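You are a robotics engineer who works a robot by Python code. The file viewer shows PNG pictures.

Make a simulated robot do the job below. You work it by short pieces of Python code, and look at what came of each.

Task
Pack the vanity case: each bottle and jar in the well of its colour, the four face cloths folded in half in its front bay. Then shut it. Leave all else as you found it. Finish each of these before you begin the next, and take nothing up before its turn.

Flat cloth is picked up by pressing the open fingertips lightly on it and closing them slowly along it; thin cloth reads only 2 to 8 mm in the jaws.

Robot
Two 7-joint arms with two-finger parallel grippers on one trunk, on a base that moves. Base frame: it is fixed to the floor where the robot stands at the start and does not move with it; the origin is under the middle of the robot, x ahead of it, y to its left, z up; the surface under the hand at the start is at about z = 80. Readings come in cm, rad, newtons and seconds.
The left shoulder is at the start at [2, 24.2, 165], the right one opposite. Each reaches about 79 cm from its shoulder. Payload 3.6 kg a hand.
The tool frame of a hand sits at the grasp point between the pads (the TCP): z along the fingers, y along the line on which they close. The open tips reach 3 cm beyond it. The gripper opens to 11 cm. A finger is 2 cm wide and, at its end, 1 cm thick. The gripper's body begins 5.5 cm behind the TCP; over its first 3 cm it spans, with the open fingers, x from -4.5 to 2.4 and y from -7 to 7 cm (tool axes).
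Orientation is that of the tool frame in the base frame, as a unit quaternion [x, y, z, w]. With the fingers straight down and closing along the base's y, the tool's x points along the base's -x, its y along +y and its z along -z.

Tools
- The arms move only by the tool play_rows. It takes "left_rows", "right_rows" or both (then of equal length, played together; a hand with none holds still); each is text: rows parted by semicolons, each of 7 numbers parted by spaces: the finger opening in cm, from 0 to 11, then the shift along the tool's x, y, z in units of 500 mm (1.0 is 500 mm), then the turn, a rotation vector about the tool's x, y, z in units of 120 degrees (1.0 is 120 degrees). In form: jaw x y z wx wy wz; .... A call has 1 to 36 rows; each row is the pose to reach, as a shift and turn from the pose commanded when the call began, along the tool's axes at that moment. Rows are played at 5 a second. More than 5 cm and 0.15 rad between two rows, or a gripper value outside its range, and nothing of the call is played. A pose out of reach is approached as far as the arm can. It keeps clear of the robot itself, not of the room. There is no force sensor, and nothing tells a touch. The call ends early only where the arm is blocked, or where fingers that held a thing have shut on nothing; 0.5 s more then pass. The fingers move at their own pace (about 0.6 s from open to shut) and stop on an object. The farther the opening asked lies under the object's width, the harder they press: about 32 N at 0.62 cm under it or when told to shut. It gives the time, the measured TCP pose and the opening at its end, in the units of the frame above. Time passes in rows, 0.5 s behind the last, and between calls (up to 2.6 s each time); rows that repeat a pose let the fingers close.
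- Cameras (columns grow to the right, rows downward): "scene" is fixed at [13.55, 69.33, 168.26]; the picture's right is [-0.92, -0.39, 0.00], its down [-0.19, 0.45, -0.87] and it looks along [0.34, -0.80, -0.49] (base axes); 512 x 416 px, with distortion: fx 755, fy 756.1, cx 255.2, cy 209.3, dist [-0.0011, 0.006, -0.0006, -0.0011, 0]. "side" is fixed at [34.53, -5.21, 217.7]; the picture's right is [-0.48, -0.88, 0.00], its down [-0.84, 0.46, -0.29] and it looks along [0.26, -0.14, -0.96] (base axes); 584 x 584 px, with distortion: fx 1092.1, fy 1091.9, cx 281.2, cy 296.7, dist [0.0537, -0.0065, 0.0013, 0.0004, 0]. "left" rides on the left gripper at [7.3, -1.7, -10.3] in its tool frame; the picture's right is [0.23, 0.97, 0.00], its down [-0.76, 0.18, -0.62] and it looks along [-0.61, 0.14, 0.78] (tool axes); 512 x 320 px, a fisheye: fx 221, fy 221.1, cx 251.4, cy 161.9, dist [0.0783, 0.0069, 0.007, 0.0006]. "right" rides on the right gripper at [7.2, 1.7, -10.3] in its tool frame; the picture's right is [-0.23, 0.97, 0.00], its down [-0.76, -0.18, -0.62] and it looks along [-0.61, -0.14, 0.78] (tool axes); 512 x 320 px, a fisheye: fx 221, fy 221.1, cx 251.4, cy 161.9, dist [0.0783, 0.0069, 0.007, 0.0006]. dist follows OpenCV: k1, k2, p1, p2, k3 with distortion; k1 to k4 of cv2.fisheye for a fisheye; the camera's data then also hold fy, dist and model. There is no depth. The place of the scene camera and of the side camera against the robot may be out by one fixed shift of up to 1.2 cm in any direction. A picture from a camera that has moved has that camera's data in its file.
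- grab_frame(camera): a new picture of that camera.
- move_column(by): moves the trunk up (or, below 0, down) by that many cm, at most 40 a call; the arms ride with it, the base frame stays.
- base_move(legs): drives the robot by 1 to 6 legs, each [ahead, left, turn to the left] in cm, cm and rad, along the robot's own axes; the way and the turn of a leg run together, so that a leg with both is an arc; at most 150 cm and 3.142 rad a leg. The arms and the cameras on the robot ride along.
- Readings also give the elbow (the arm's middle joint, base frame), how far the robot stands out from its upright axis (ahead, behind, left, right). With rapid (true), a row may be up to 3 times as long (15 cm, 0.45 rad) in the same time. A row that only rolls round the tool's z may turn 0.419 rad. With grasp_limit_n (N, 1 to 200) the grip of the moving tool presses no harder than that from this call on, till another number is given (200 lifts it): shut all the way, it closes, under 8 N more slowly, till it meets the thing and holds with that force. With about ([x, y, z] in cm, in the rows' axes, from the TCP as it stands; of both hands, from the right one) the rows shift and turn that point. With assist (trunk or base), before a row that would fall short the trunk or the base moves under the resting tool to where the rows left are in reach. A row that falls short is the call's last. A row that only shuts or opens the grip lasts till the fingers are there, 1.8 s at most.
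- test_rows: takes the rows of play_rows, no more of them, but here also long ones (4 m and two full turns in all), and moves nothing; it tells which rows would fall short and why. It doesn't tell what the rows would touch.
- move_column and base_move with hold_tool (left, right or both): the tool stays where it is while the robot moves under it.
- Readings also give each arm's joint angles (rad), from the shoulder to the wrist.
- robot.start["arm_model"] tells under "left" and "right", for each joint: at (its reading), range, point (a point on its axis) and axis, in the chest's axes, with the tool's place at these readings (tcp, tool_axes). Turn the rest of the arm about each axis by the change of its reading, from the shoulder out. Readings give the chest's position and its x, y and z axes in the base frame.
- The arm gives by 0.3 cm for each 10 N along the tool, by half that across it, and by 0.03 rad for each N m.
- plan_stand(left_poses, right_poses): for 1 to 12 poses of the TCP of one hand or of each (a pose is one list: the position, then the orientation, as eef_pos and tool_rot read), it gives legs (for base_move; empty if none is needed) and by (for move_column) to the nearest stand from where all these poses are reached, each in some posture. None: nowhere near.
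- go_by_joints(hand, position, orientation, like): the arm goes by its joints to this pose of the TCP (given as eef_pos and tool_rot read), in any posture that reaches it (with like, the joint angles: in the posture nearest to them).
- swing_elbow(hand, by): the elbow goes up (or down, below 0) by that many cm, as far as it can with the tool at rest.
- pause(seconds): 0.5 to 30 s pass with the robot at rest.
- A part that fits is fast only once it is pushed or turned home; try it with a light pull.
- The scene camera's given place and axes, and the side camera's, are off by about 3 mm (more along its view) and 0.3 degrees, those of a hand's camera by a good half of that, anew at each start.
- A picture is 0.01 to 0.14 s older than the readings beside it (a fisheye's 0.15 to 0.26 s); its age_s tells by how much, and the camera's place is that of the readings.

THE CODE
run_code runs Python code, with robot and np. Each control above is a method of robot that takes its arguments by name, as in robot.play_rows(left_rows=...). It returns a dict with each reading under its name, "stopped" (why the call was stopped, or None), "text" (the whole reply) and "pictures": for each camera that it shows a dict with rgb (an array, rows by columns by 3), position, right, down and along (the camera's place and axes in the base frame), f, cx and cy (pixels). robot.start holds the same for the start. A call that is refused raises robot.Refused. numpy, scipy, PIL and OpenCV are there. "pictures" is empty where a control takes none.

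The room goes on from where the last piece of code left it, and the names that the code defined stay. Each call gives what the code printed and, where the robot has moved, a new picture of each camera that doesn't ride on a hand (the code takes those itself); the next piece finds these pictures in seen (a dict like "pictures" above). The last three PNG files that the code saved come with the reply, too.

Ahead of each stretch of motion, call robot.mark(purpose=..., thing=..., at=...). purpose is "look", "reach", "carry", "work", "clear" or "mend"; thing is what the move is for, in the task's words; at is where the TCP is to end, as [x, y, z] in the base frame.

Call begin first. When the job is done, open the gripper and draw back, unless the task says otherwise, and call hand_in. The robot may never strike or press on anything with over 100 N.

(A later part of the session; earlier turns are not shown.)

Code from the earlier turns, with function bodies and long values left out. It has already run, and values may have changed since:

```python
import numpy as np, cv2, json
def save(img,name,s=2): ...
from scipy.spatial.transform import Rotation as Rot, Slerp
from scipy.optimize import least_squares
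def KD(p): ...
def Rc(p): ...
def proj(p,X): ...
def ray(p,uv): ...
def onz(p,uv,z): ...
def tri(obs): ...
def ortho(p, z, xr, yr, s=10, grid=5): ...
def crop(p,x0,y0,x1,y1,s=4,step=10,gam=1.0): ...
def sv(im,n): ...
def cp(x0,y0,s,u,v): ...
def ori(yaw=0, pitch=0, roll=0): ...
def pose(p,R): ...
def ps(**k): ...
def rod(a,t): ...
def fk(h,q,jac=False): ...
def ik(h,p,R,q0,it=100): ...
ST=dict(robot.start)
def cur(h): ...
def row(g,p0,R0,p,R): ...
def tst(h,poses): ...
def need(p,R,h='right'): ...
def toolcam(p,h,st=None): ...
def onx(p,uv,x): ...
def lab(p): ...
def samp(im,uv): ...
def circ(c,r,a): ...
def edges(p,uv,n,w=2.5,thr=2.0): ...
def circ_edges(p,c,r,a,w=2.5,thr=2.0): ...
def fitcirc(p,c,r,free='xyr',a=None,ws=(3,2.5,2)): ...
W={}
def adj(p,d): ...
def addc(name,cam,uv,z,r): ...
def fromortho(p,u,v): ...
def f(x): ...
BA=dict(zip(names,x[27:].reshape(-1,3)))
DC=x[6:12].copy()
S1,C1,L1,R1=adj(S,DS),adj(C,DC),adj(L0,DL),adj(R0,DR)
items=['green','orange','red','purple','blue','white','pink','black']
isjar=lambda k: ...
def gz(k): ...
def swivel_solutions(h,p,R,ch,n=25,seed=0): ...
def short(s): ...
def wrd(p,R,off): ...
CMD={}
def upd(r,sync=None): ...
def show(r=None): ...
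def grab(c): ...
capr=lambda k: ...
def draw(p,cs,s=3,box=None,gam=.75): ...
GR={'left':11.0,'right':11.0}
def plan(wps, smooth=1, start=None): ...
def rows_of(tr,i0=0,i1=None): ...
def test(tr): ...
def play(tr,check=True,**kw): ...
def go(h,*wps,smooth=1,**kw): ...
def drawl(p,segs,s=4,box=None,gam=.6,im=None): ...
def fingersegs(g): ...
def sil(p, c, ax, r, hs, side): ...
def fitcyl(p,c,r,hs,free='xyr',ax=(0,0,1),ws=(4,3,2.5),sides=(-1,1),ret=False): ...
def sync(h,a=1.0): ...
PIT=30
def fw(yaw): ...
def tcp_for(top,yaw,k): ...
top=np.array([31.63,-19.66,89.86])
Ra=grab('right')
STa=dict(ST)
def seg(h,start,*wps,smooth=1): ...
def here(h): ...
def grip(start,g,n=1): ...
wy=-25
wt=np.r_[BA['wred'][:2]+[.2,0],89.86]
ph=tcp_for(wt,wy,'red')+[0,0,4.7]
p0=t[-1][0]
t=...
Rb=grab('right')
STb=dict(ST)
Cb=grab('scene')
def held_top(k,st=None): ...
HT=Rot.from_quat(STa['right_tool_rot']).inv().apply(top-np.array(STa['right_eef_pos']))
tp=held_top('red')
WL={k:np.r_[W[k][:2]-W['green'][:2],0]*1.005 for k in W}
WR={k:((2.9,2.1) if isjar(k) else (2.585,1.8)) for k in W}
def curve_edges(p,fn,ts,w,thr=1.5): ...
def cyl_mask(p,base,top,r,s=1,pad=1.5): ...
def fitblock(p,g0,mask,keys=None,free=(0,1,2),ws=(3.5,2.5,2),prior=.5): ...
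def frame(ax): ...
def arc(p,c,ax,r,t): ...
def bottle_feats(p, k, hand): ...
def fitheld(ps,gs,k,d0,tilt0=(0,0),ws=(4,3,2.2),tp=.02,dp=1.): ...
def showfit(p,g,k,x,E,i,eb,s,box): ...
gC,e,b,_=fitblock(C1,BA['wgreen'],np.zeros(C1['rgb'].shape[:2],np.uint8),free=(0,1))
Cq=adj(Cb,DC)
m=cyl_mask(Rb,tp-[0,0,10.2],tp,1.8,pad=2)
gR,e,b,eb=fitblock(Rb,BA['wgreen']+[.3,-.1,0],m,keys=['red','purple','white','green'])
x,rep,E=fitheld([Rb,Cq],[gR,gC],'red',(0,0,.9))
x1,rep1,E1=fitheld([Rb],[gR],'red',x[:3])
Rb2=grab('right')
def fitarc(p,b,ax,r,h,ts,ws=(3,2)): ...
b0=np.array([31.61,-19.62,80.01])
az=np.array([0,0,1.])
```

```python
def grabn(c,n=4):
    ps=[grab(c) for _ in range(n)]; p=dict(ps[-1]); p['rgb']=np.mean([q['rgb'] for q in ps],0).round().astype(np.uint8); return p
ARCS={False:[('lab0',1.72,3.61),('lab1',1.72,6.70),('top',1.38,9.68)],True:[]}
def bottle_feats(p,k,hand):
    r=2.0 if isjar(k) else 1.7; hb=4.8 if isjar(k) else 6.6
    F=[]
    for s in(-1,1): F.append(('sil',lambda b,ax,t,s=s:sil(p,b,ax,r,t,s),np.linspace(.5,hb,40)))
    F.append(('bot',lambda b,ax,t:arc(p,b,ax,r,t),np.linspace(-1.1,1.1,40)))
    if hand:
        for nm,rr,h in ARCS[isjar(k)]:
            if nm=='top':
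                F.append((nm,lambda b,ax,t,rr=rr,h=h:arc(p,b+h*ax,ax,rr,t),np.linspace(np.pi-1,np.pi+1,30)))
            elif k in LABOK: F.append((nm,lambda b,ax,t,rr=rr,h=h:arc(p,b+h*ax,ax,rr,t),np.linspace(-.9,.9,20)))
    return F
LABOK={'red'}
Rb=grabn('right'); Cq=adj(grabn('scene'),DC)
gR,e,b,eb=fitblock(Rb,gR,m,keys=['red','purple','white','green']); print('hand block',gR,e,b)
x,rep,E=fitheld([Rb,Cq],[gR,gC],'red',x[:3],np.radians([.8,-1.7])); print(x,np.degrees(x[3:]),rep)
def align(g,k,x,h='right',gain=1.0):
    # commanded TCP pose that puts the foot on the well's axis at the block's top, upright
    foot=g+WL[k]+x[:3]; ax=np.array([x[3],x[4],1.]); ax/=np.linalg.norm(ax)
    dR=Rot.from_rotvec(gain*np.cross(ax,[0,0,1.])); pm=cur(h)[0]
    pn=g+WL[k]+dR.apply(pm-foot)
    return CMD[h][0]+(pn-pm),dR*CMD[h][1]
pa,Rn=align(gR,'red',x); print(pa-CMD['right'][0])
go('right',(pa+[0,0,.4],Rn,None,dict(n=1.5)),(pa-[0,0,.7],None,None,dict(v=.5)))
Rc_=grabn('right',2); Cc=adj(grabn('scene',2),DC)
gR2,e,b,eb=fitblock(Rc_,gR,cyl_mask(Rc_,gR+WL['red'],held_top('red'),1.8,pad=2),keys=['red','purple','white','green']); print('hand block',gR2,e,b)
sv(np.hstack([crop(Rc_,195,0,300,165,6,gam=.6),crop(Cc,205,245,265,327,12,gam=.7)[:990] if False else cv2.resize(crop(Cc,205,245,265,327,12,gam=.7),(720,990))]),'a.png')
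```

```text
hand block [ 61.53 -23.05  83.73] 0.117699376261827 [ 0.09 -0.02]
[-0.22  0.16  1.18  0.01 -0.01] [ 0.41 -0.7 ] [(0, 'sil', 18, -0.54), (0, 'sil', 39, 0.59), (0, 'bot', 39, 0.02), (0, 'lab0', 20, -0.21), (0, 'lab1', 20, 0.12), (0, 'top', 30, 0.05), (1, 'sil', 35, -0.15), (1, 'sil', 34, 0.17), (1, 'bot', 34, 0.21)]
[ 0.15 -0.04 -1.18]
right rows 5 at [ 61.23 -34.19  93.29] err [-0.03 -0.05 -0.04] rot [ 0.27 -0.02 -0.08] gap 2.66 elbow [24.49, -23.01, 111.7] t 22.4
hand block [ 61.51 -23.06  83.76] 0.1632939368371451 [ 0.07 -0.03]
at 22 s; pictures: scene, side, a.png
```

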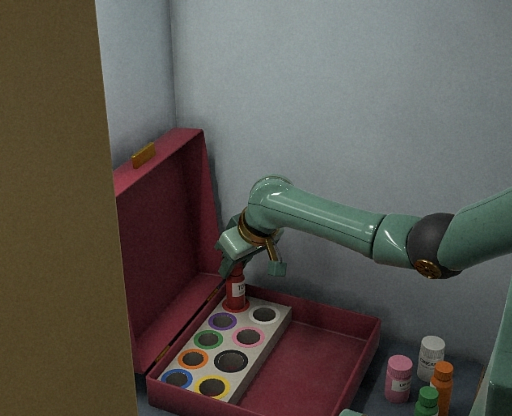

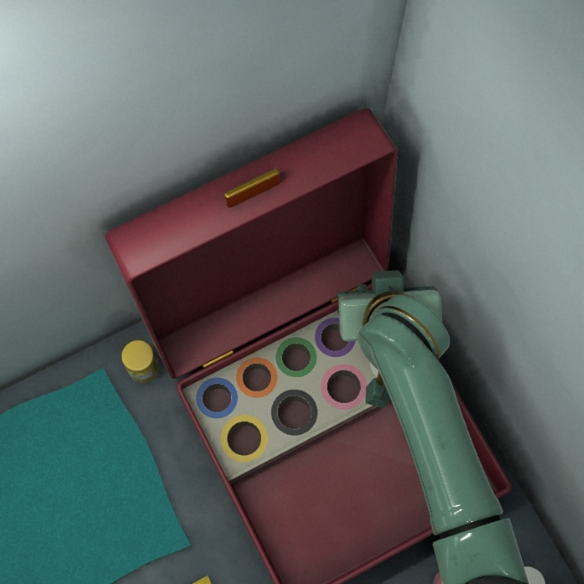

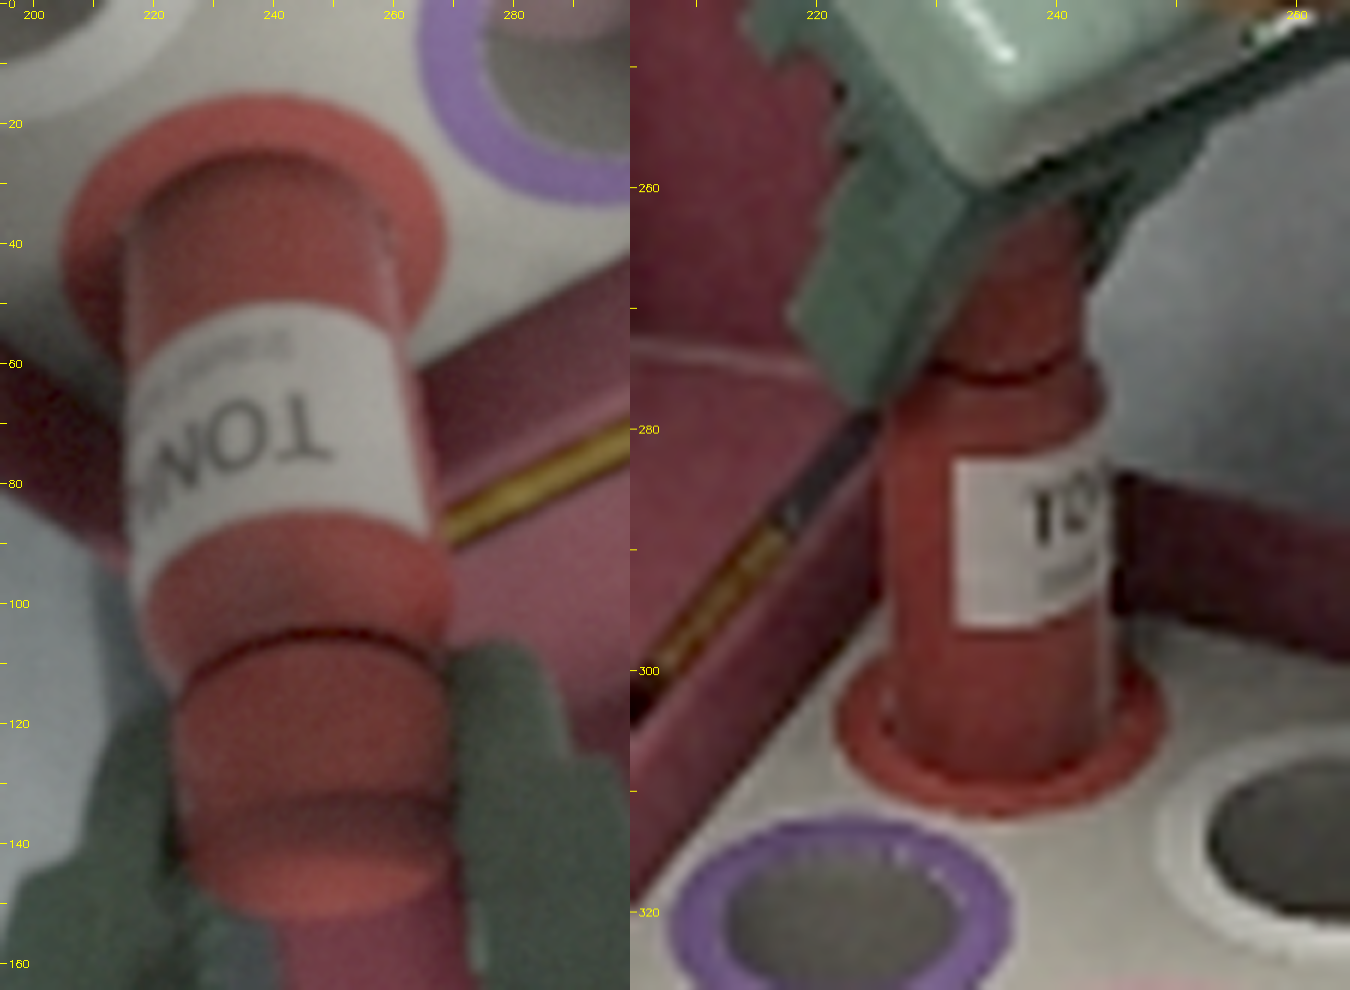

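```python
def in_tool(pt,st): return Rot.from_quat(st['right_tool_rot']).inv().apply(np.array(pt)-np.array(st['right_eef_pos']))
ax=np.array([x[3],x[4],1]); print('held top in tool',in_tool(gR+WL['red']+x[:3]+9.68*ax,STb),'foot',in_tool(gR+WL['red']+x[:3],STb))
p,R,g=here('right')
t=seg('right',(p,R,g),(p-[0,0,2.1],None,None,dict(v=1.1)))
t+=grip(t[-1],4.4)
play({'right':t})
Rd_=grabn('right',2); STd=dict(ST)
TOP={k:BA[k]+[.14,.03,0] for k in items}
for k in TOP: TOP[k][2]=87.15 if isjar(k) else 89.86
robot.mark(purpose='reach',thing='green bottle',at=tcp_for(TOP['green'],15,'green').tolist())
p,R,g=here('right'); pg=tcp_for(TOP['green'],15,'green')
go('right',(p+[-2.2,1,4.2],None,4.4,dict(v=2.5)),(pg+[8,1,5],ori(10,PIT),4.8),(pg+[0,0,3.6],ori(15,PIT),4.8,dict(v=3)))
Re=grabn('right',2)
for k in ['green','orange']: print(k,TOP[k],fitcirc(Re,TOP[k],1.38,'xy'))
sv(np.hstack([draw(Rd_,[],4,(170,0,330,200),gam=.6),draw(Re,[(TOP[k],capr(k)) for k in items],4,(110,0,330,200),gam=.6)]),'a.png')
```

```text
held top in tool [ 0.22 -0.05  0.56] foot [ 5.16 -0.02  8.88]
right rows 4 at [ 61.29 -34.15  91.22] err [ 0.03 -0.01 -0.01] rot [-0.22 -0.17 -0.2 ] gap 4.37 elbow [24.79, -22.61, 111.71] t 23.4
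right rows 14 at [ 22.27 -17.67  94.03] err [-0.01  0.06 -0.08] rot [ 0.15 -0.27 -0.33] gap 4.67 elbow [-14.89, -25.29, 115.8] t 26.7
green [ 22.57 -17.65  89.86] (array([ 22.6 , -17.68,  89.86,   1.38]), np.float64(0.24681637296546793), 72)
orange [ 21.57 -24.24  89.86] (array([ 21.59, -24.3 ,  89.86,   1.38]), np.float64(0.1334631348250087), 70)
at 27 s; pictures: scene, side, a.png
```

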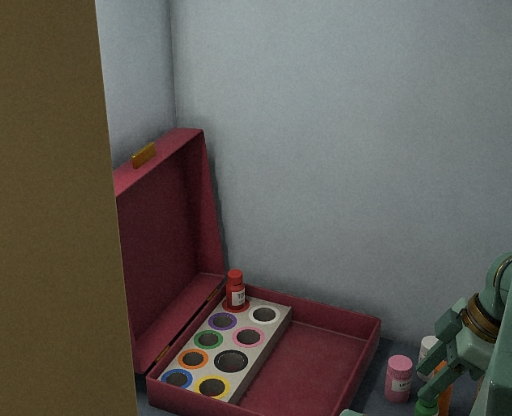

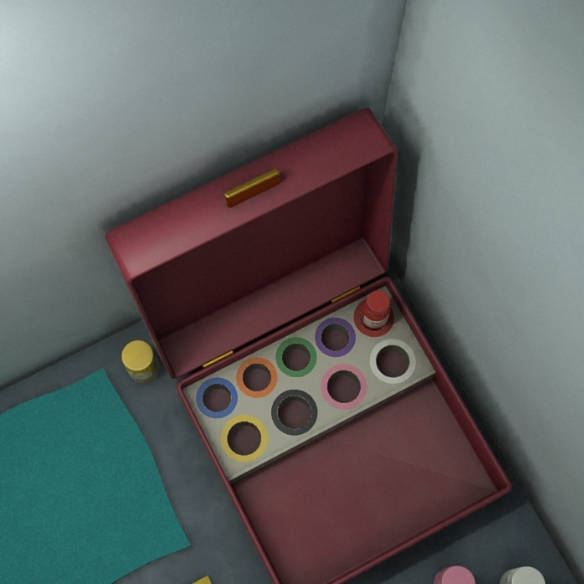

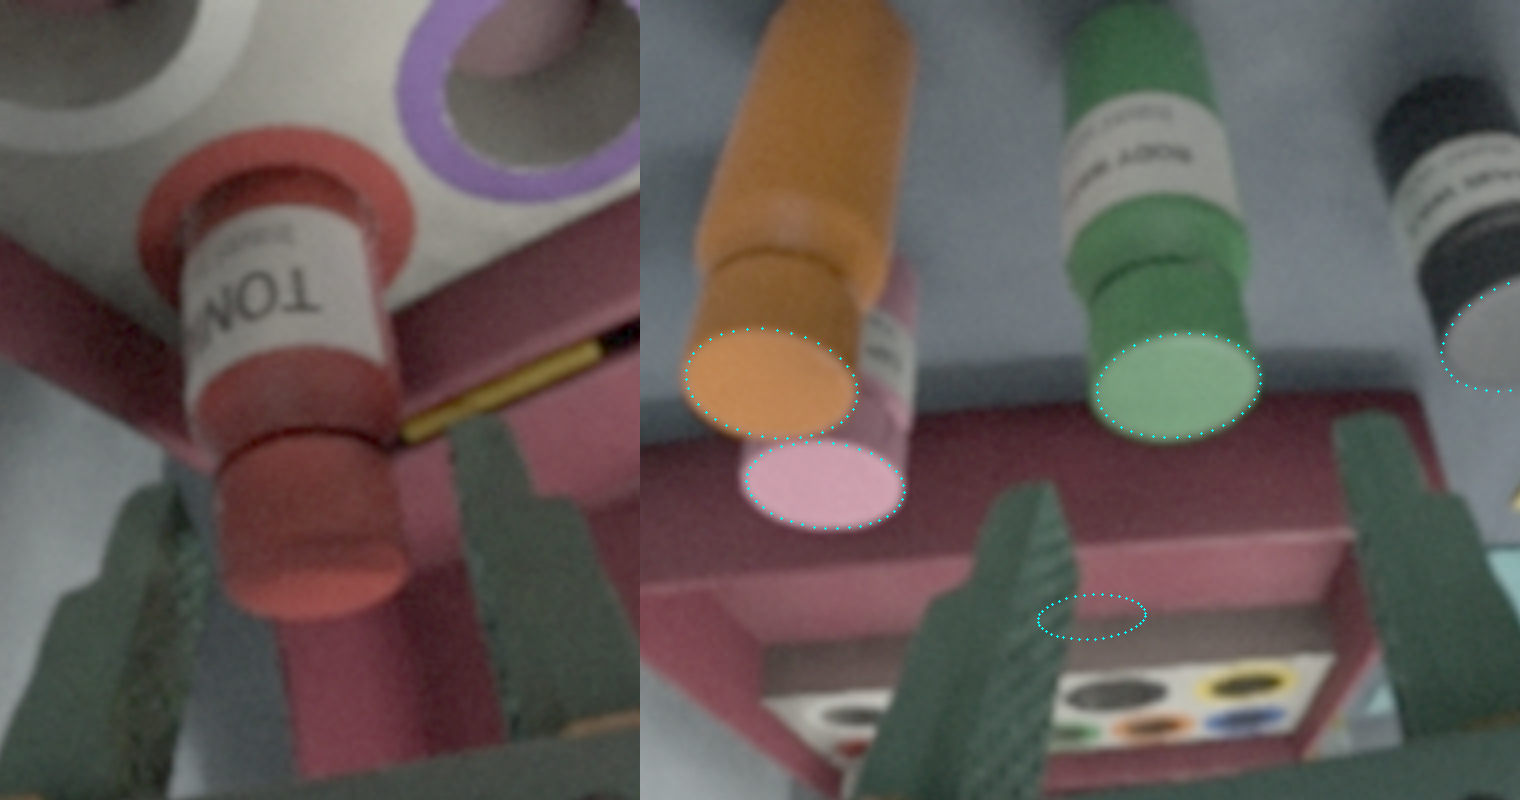

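```python
gB=gR.copy()
FOOT={False:np.array([5.05,-0.04,8.9])}
def pick_carry(k,top,yaw,wy,via,hov=.9,h='right',lat=-.06):
    sync(h,.5)
    pg=tcp_for(top,yaw,k)-lat*fw(yaw+90)
    Rw=ori(wy,PIT); ph=gB+WL[k]+[0,0,hov]-Rw.apply(FOOT[isjar(k)])
    go(h,(pg,ori(yaw,PIT),None,dict(v=1.8)))
    global Rpre,STpre
    Rpre=grabn(h,2); STpre=dict(ST)
    robot.mark(purpose='carry',thing=k+(' jar' if isjar(k) else ' bottle'),at=(ph-[0,0,hov+2.7]).tolist())
    t=grip(here(h),3.1 if isjar(k) else 2.0)
    t+=seg(h,t[-1],*via(pg,ph,Rw),(ph,Rw,None,dict(v=2)))
    play({h:t})
def measure(k,occ=(),use_scene=True,h='right',hov=.9):
    global gB,Rb,Cq,E
    Rb=grabn(h); Cq=adj(grabn('scene'),DC)
    p,R=cur(h); foot=p+R.apply(FOOT[isjar(k)]); H=7.1 if isjar(k) else 9.8
    m=cyl_mask(Rb,foot-[0,0,.3],foot+[0,0,H],2.1 if isjar(k) else 1.8,pad=2)
    for o in occ: m|=cyl_mask(Rb,gB+WL[o],gB+WL[o]+[0,0,4.4 if isjar(o) else 7.1],2.1 if isjar(o) else 1.8,pad=2)
    keys=[o for o in W if np.linalg.norm(WL[o]-WL[k])<12]
    g,e,b,eb=fitblock(Rb,gB,m,keys=keys); print('hand block',g,round(e,2),b,len(eb))
    d0=foot-g-WL[k]; print('predicted',d0)
    x1,rep1,E=fitheld([Rb],[g],k,d0,tp=.01,ws=(5,3,2.2)); print('hand only',x1[:3],np.degrees(x1[3:]),rep1); x=x1
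    if use_scene:
        x,rep,E=fitheld([Rb,Cq],[g,gC],k,x1[:3],x1[3:],tp=.01); print('both',x[:3],np.degrees(x[3:]),rep)
    u=proj(Cq,gC+WL[k])[0].astype(int)
    a=showfit(Rb,g,k,x,E,0,eb,6,(180,0,310,165)); c=showfit(Cq,gC,k,x,E,1,None,15,(u[0]-22,u[1]-50,u[0]+22,u[1]+16))
    sv(np.hstack([a,c]),'a.png'); gB=g
    return g,x
LABOK={'red','green'}
top=fitcirc(Re,TOP['green'],1.38,'xy')[0][:3]
pick_carry('green',top,15,0,lambda pg,ph,Rw:[(pg+[1,0.2,3.2],None,None,dict(v=2.5)),(pg+[8.5,1,7.8],None,None),(np.r_[ph[:2]-[4,0],98.3],Rw,None)])
g,x=measure('green',occ=['red'])
```

```text
right rows 3 at [ 22.28 -17.67  90.42] err [-0.02  0.03 -0.09] rot [ 0.13 -0.16  0.14] gap 4.67 elbow [-14.4, -24.6, 114.61] t 27.7
right rows 16 at [ 61.51 -22.96  94.82] err [ 0.06  0.05 -0.05] rot [ 0.02 -0.13  0.36] gap 2.66 elbow [23.0, -22.61, 110.29] t 31.6
hand block [ 61.57 -23.11  83.62] 0.17 [0.03 0.14] 630
predicted [0.04 0.11 0.97]
hand only [0.   0.17 0.95] [ 0.59 -0.42] [(0, 'sil', 36, -0.16), (0, 'sil', 39, 0.31), (0, 'bot', 36, 0.08), (0, 'lab0', 20, -0.43), (0, 'lab1', 20, 0.07), (0, 'top', 30, -0.01)]
both [0.04 0.19 0.88] [ 1.16 -0.58] [(0, 'sil', 37, -0.08), (0, 'sil', 33, 0.57), (0, 'bot', 36, 0.16), (0, 'lab0', 20, -0.11), (0, 'lab1', 20, 0.52), (0, 'top', 30, 0.29), (1, 'sil', 27, -0.25), (1, 'sil', 25, -0.14), (1, 'bot', 30, 0.42)]
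at 32 s; pictures: scene, side, a.png
```

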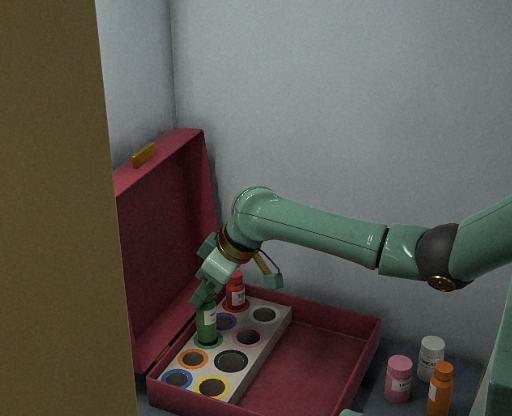

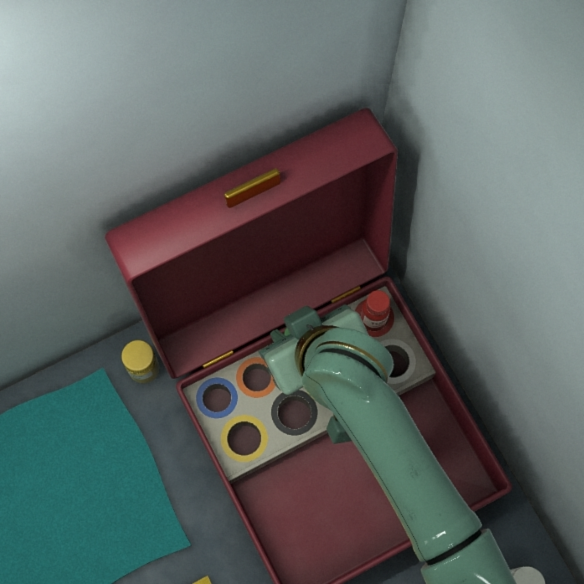

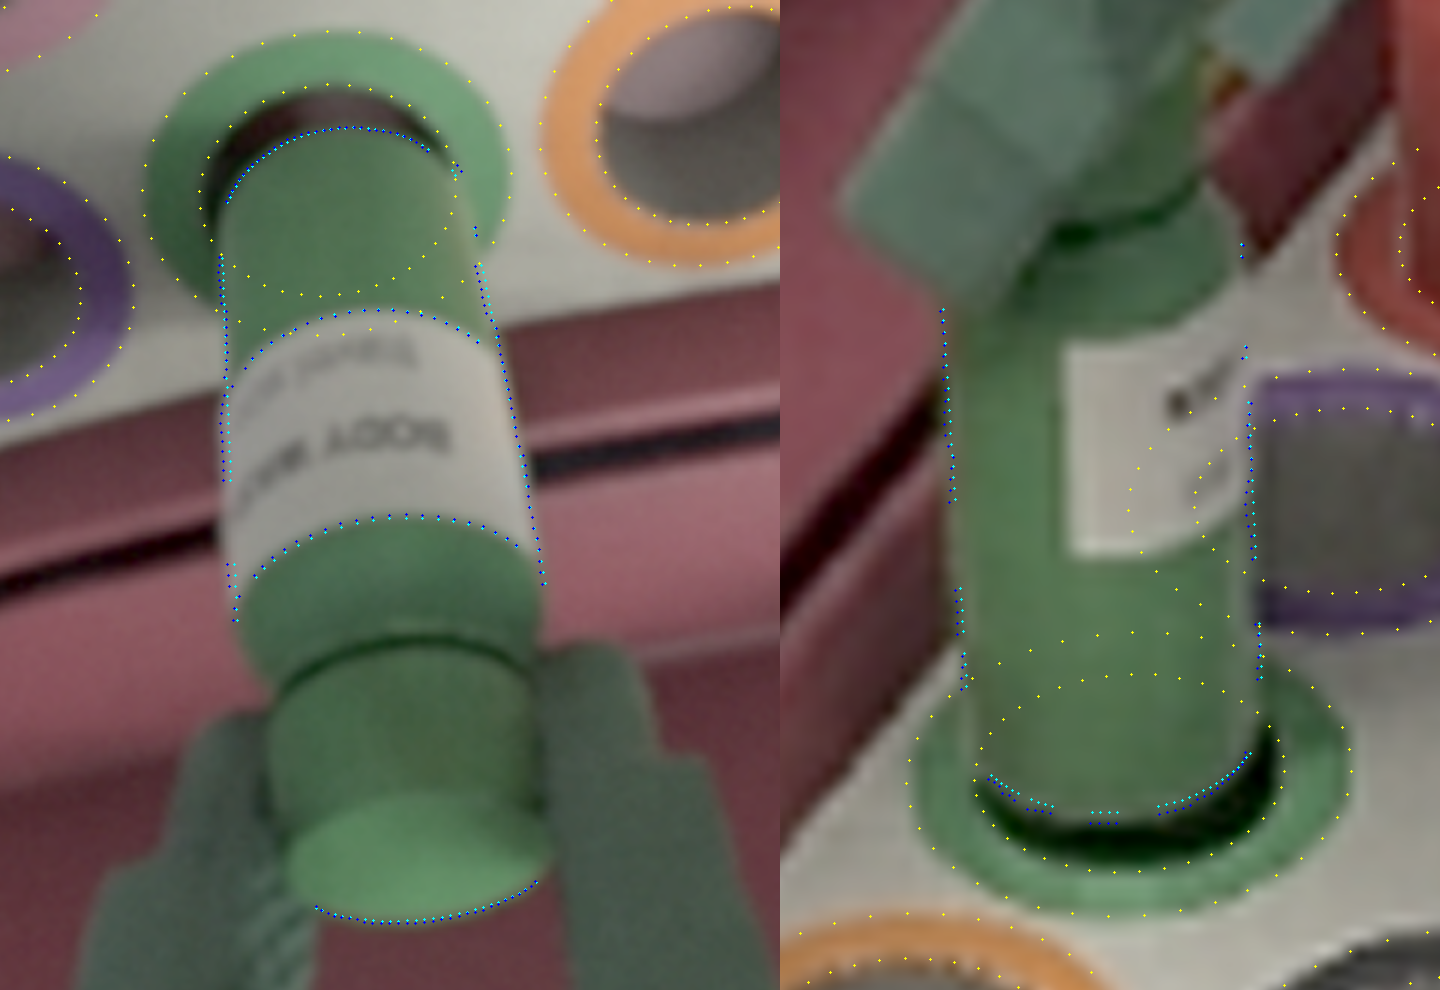

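```python
def shifted(a,b,box=(225,62,265,125)):
    ga=cv2.GaussianBlur(a['rgb'].astype(np.float32).mean(2),(0,0),.8); gb=cv2.GaussianBlur(b['rgb'].astype(np.float32).mean(2),(0,0),.8)
    ga=np.log(ga+5); gb=np.log(gb+5); ga-=cv2.GaussianBlur(ga,(0,0),3); gb-=cv2.GaussianBlur(gb,(0,0),3)
    x0,y0,x1,y1=box; r=cv2.matchTemplate(gb[y0-15:y1+15,x0-15:x1+15],ga[y0:y1,x0:x1],cv2.TM_CCOEFF_NORMED)
    j,i=np.unravel_index(r.argmax(),r.shape); return int(i-15),int(j-15),round(float(r.max()),2)
def insert(k,g,x,depth=2.7,h='right',box=(225,62,265,125)):
    global Rin
    pa,Rn=align(g,k,x,h,gain=.8)
    go(h,(pa+[0,0,.45],Rn,None,dict(n=1.5)),(pa-[0,0,.5],None,None,dict(v=.5)),(pa-[0,0,depth],None,None,dict(v=1.0)))
    Rin=grabn(h,2); s=shifted(Rb,Rin,box); print('shift in grip',s)
    sv(np.hstack([crop(Rb,180,0,310,165,5,gam=.6),crop(Rin,180,0,310,165,5,gam=.6)]),'b.png')
    return abs(s[0])<=2 and abs(s[1])<=3 and s[2]>.5
def leave_to(k,yaw,via,h='right',og=4.2,ng=4.8,up=4.2,hz=3.6):
    p,R,g=here(h); t=grip((p,R,g),og); back=-R.apply([0,0,1]); back[2]=0
    robot.mark(purpose='clear',thing='item in its well',at=(p+back*4+[0,0,up]).tolist()); play({h:t},check=False)
    pg=tcp_for(TOP[k],yaw,k)
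    robot.mark(purpose='reach',thing=k+(' jar' if isjar(k) else ' bottle'),at=pg.tolist())
    go(h,(p+back*4+[0,0,up],None,og,dict(v=2.5)),*via(pg),(pg+[0,0,hz],ori(yaw,PIT),ng,dict(v=3)))
    global Re
    Re=grabn(h,2); v=fitcirc(Re,TOP[k],capr(k),'xy'); print(k,TOP[k],v)
    sv(draw(Re,[(v[0][:3],capr(k))],3,(60,0,440,200),gam=.6),'a.png')
    return v[0][:3]
ok=insert('green',g,x)
if ok: top=leave_to('orange',0,lambda pg:[(pg+[8,1,5],ori(0,PIT),4.8)])
```

```text
right rows 7 at [ 61.26 -23.04  91.28] err [ 0.02  0.07 -0.  ] rot [-0.01  0.08 -0.01] gap 2.66 elbow [22.7, -22.01, 109.69] t 33.2
shift in grip (0, 0, 0.96)
right rows 1 at [ 61.27 -23.03  91.13] err [ 0.03  0.08 -0.15] rot [-0.01  0.19 -0.01] gap 4.18 elbow [22.7, -22.01, 109.69] t 33.7
right rows 14 at [ 21.25 -24.31  94.07] err [-0.02 -0.07 -0.04] rot [-0.2  -0.16  0.3 ] gap 4.79 elbow [-16.19, -25.39, 117.71] t 36.9
orange [ 21.57 -24.24  89.86] (array([ 21.49, -24.3 ,  89.86,   1.38]), np.float64(0.13102569250973822), 72)
at 37 s; pictures: scene, side, b.png, a.png
```

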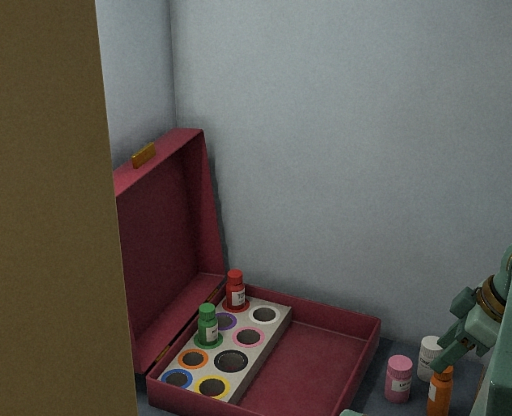

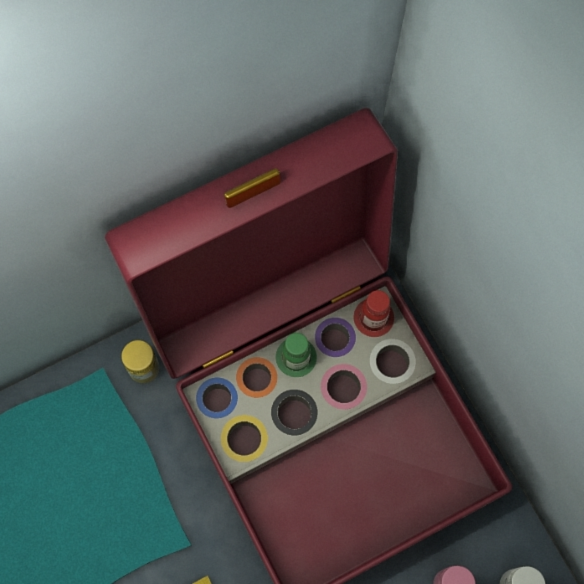

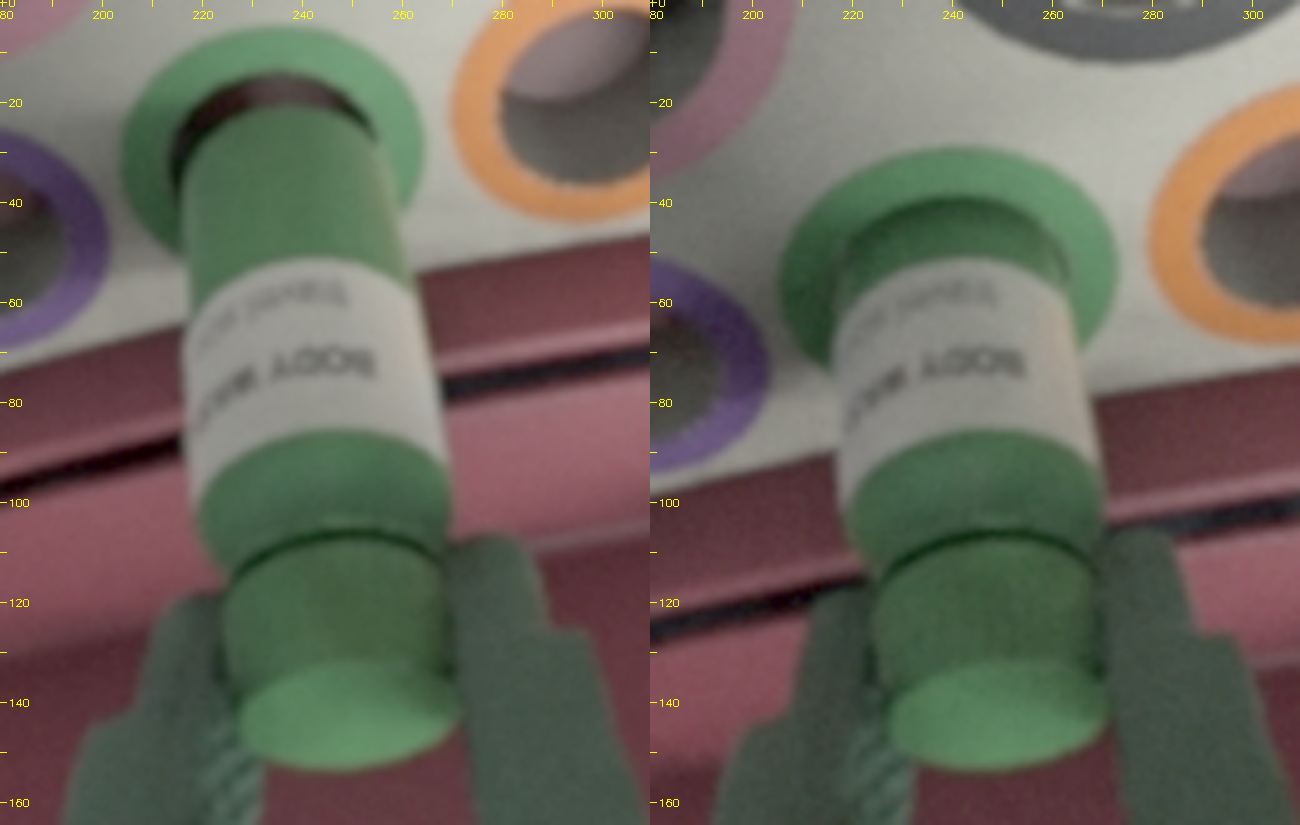

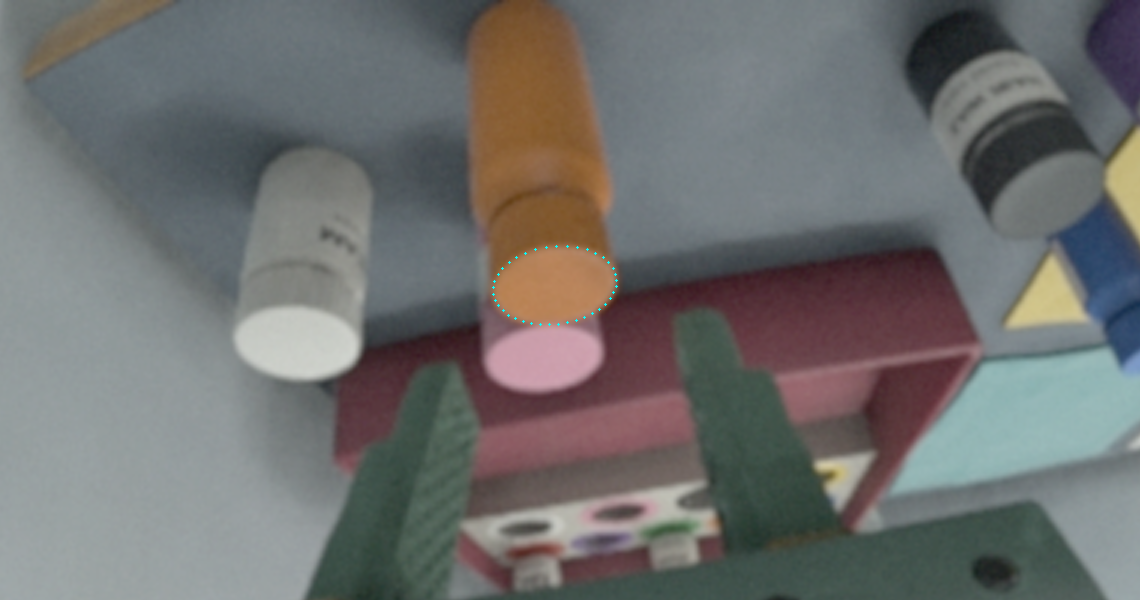

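```python
pick_carry('orange',top,0,0,lambda pg,ph,Rw:[(pg+[1.2,1.2,3.4],None,None,dict(v=2.5)),(np.array([30.3,-19.5,98.2]),None,None),(np.r_[ph[:2]-[4,0],98.3],Rw,None)])
g,x=measure('orange',occ=['red','green'])
```

```text
right rows 3 at [ 21.19 -24.15  90.43] err [ 0.    0.09 -0.08] rot [ 0.11 -0.13  0.03] gap 4.79 elbow [-15.71, -24.51, 116.0] t 37.9
right rows 16 at [ 61.67 -17.52  94.65] err [ 0.06 -0.06 -0.1 ] rot [-0.03  0.2   0.11] gap 2.66 elbow [23.4, -20.3, 109.3] t 41.8
hand block [ 61.66 -23.22  83.48] 0.18 [0.06 0.31] 563
predicted [-0.06  0.04  0.93]
hand only [0.04 0.05 0.97] [-0.7  -0.16] [(0, 'sil', 37, 0.23), (0, 'sil', 37, 0.14), (0, 'bot', 37, -0.02), (0, 'top', 30, 0.01)]
both [0.1  0.06 0.8 ] [ 1.91 -0.4 ] [(0, 'sil', 37, -0.03), (0, 'sil', 39, 0.62), (0, 'bot', 37, -0.02), (0, 'top', 30, 0.07), (1, 'sil', 34, -0.11), (1, 'sil', 40, 0.07), (1, 'bot', 25, 0.43)]
at 42 s; pictures: scene, side, a.png
```

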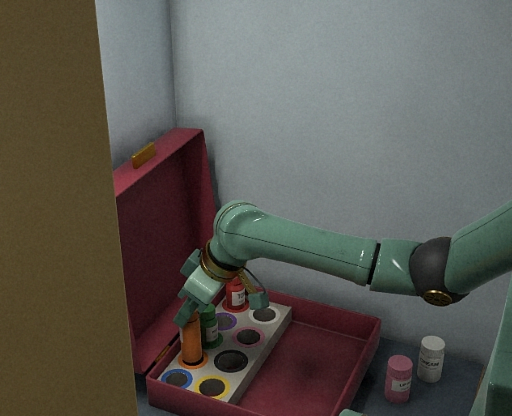

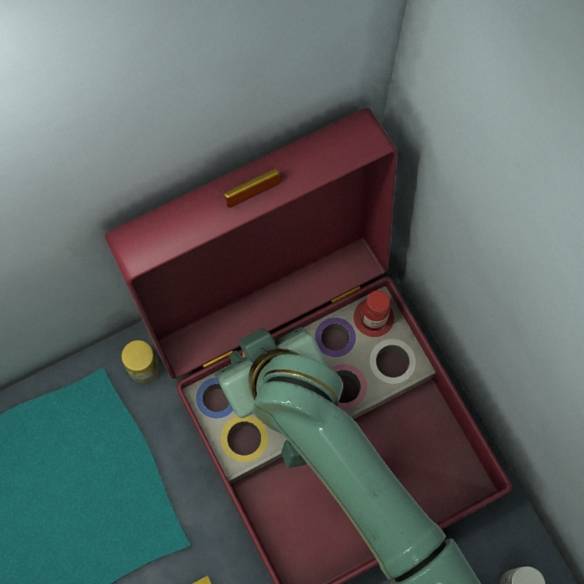

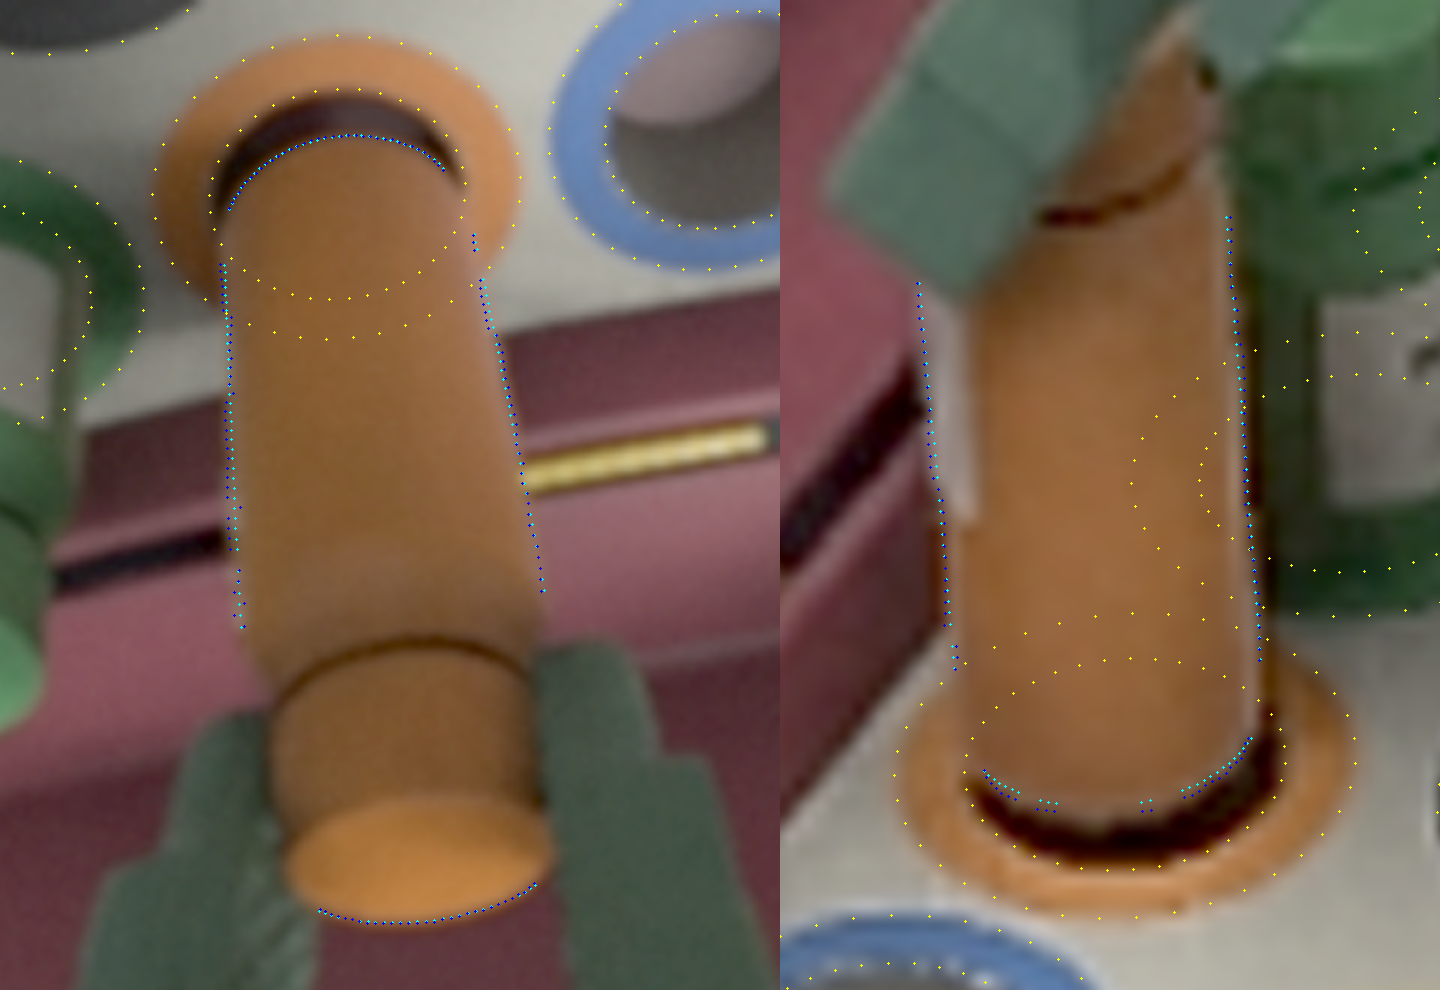

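```python
x=np.array([.09,.06,.85,np.radians(.5),np.radians(-.3)])
ok=insert('orange',g,x,box=(230,85,262,135))
if ok: top=leave_to('blue',0,lambda pg:[(pg+[8,-1.5,5],ori(0,PIT),4.8)])
```

```text
right rows 7 at [ 61.44 -17.51  91.31] err [-0.01 -0.04  0.11] rot [-0.15 -0.2   0.13] gap 2.66 elbow [23.0, -19.91, 108.81] t 43.5
shift in grip (0, 0, 0.97)
right rows 1 at [ 61.51 -17.51  91.1 ] err [ 0.06 -0.04 -0.1 ] rot [-0.15 -0.09  0.13] gap 4.14 elbow [22.98, -19.81, 108.81] t 44.0
right rows 12 at [30.42 -3.22 94.12] err [0.01 0.04 0.01] rot [0.19 0.09 0.17] gap 4.75 elbow [-2.3, -19.59, 104.4] t 46.8
blue [30.71 -3.26 89.86] (array([30.34, -3.23, 89.86,  1.38]), np.float64(0.12582932801995536), 72)
at 47 s; pictures: scene, side, b.png, a.png
```

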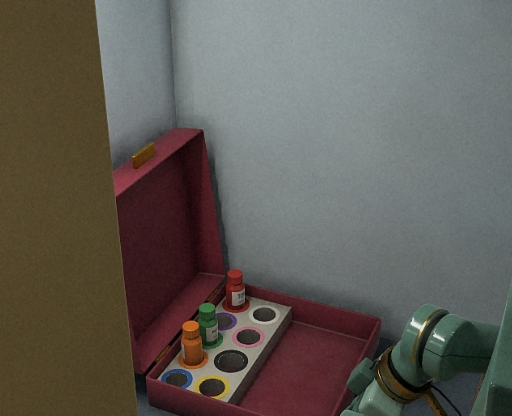

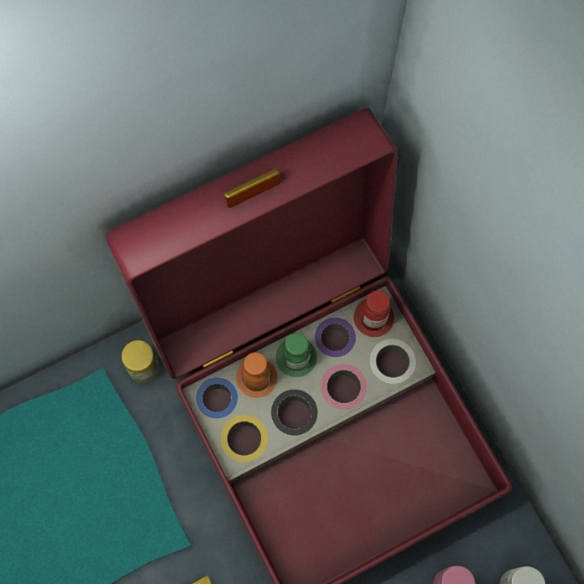

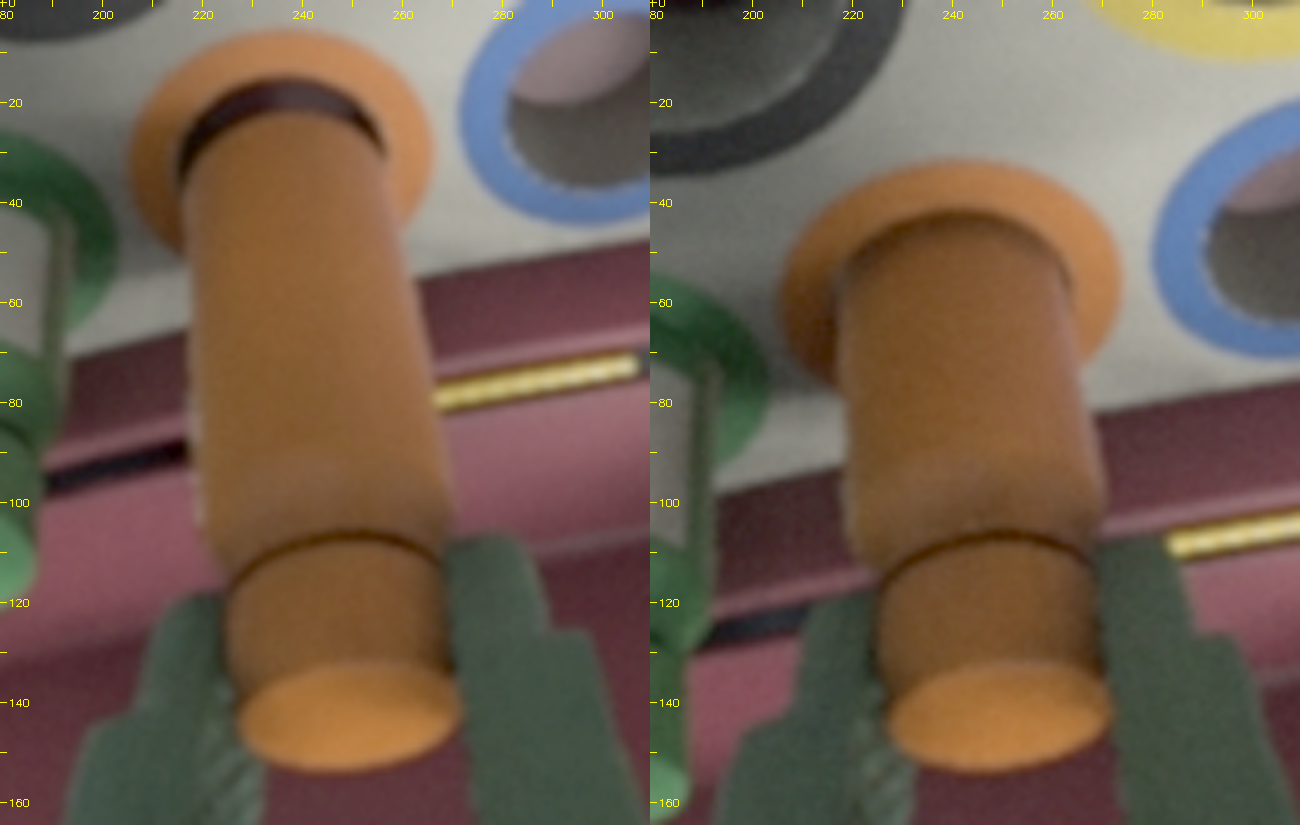

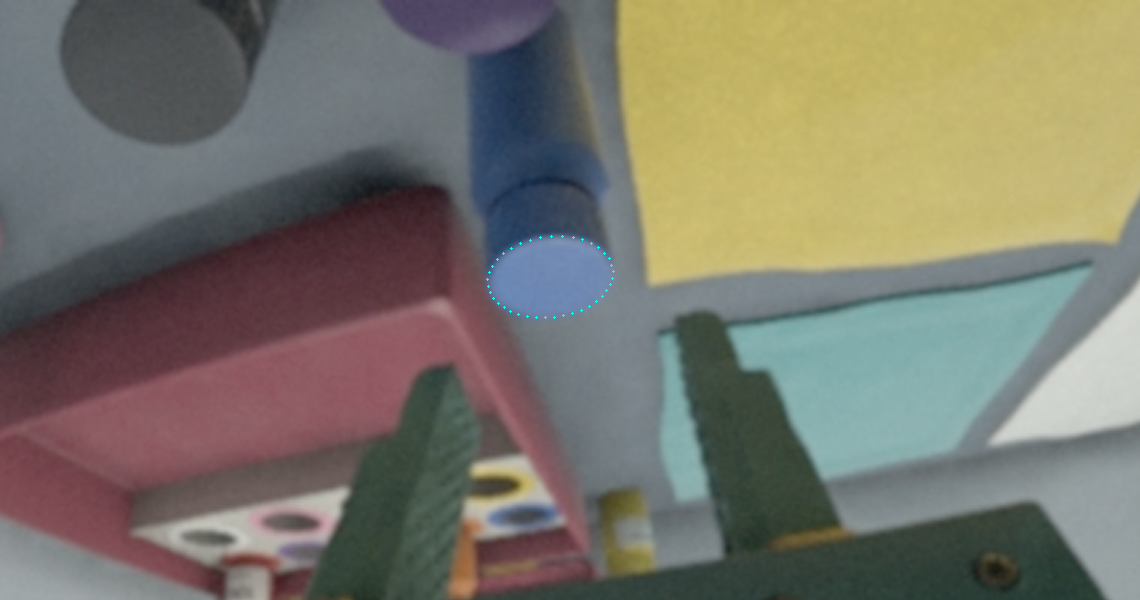

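```python
print(fitcirc(Re,top,1.39,'xyz'), fitcirc(Re,TOP['black'],1.92,'xy'),TOP['black'])
v=fitcirc(Re,top,1.39,'xyz')[0][:3]
top=(top+v)/2 if np.linalg.norm(v-top)<.7 else top; print(top)
pick_carry('blue',top,0,0,lambda pg,ph,Rw:[(pg+[1,0,3.4],None,None,dict(v=2.5)),(np.array([36,-4.0,98.2]),None,None),(np.r_[ph[:2]-[4,-.7],98.3],Rw,None)])
g,x=measure('blue',occ=['red','green','orange'])
```

```text
(array([30.51, -3.26, 89.72,  1.39]), np.float64(0.1008276091065386), 72) (array([24.05, -9.52, 87.15,  1.92]), np.float64(0.1904425286504233), 51) [24.49 -9.73 87.15]
[30.42 -3.24 89.79]
right rows 4 at [30.1  -3.18 90.4 ] err [-0.02  0.   -0.04] rot [ 0.2   0.09 -0.3 ] gap 4.75 elbow [-2.71, -20.3, 104.79] t 48.1
right rows 14 at [ 61.86 -12.03  94.61] err [ 0.05 -0.06 -0.01] rot [-0.1   0.09 -0.5 ] gap 2.66 elbow [23.88, -16.91, 108.4] t 51.6
hand block [ 61.64 -23.1   83.65] 0.14 [0.16 0.61] 233
predicted [ 0.05 -0.2   0.72]
hand only [ 0.43 -0.15  0.66] [-0.03 -0.06] [(0, 'sil', 35, -0.0), (0, 'sil', 40, -0.06), (0, 'bot', 40, -0.02), (0, 'top', 30, 0.03)]
both [ 0.43 -0.15  0.66] [-0.13 -0.13] [(0, 'sil', 37, -0.02), (0, 'sil', 40, -0.09), (0, 'bot', 40, -0.01), (0, 'top', 30, 0.03), (1, 'sil', 2, -0.01), (1, 'sil', 15, 0.01), (1, 'bot', 22, -0.05)]
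at 52 s; pictures: scene, side, a.png
```

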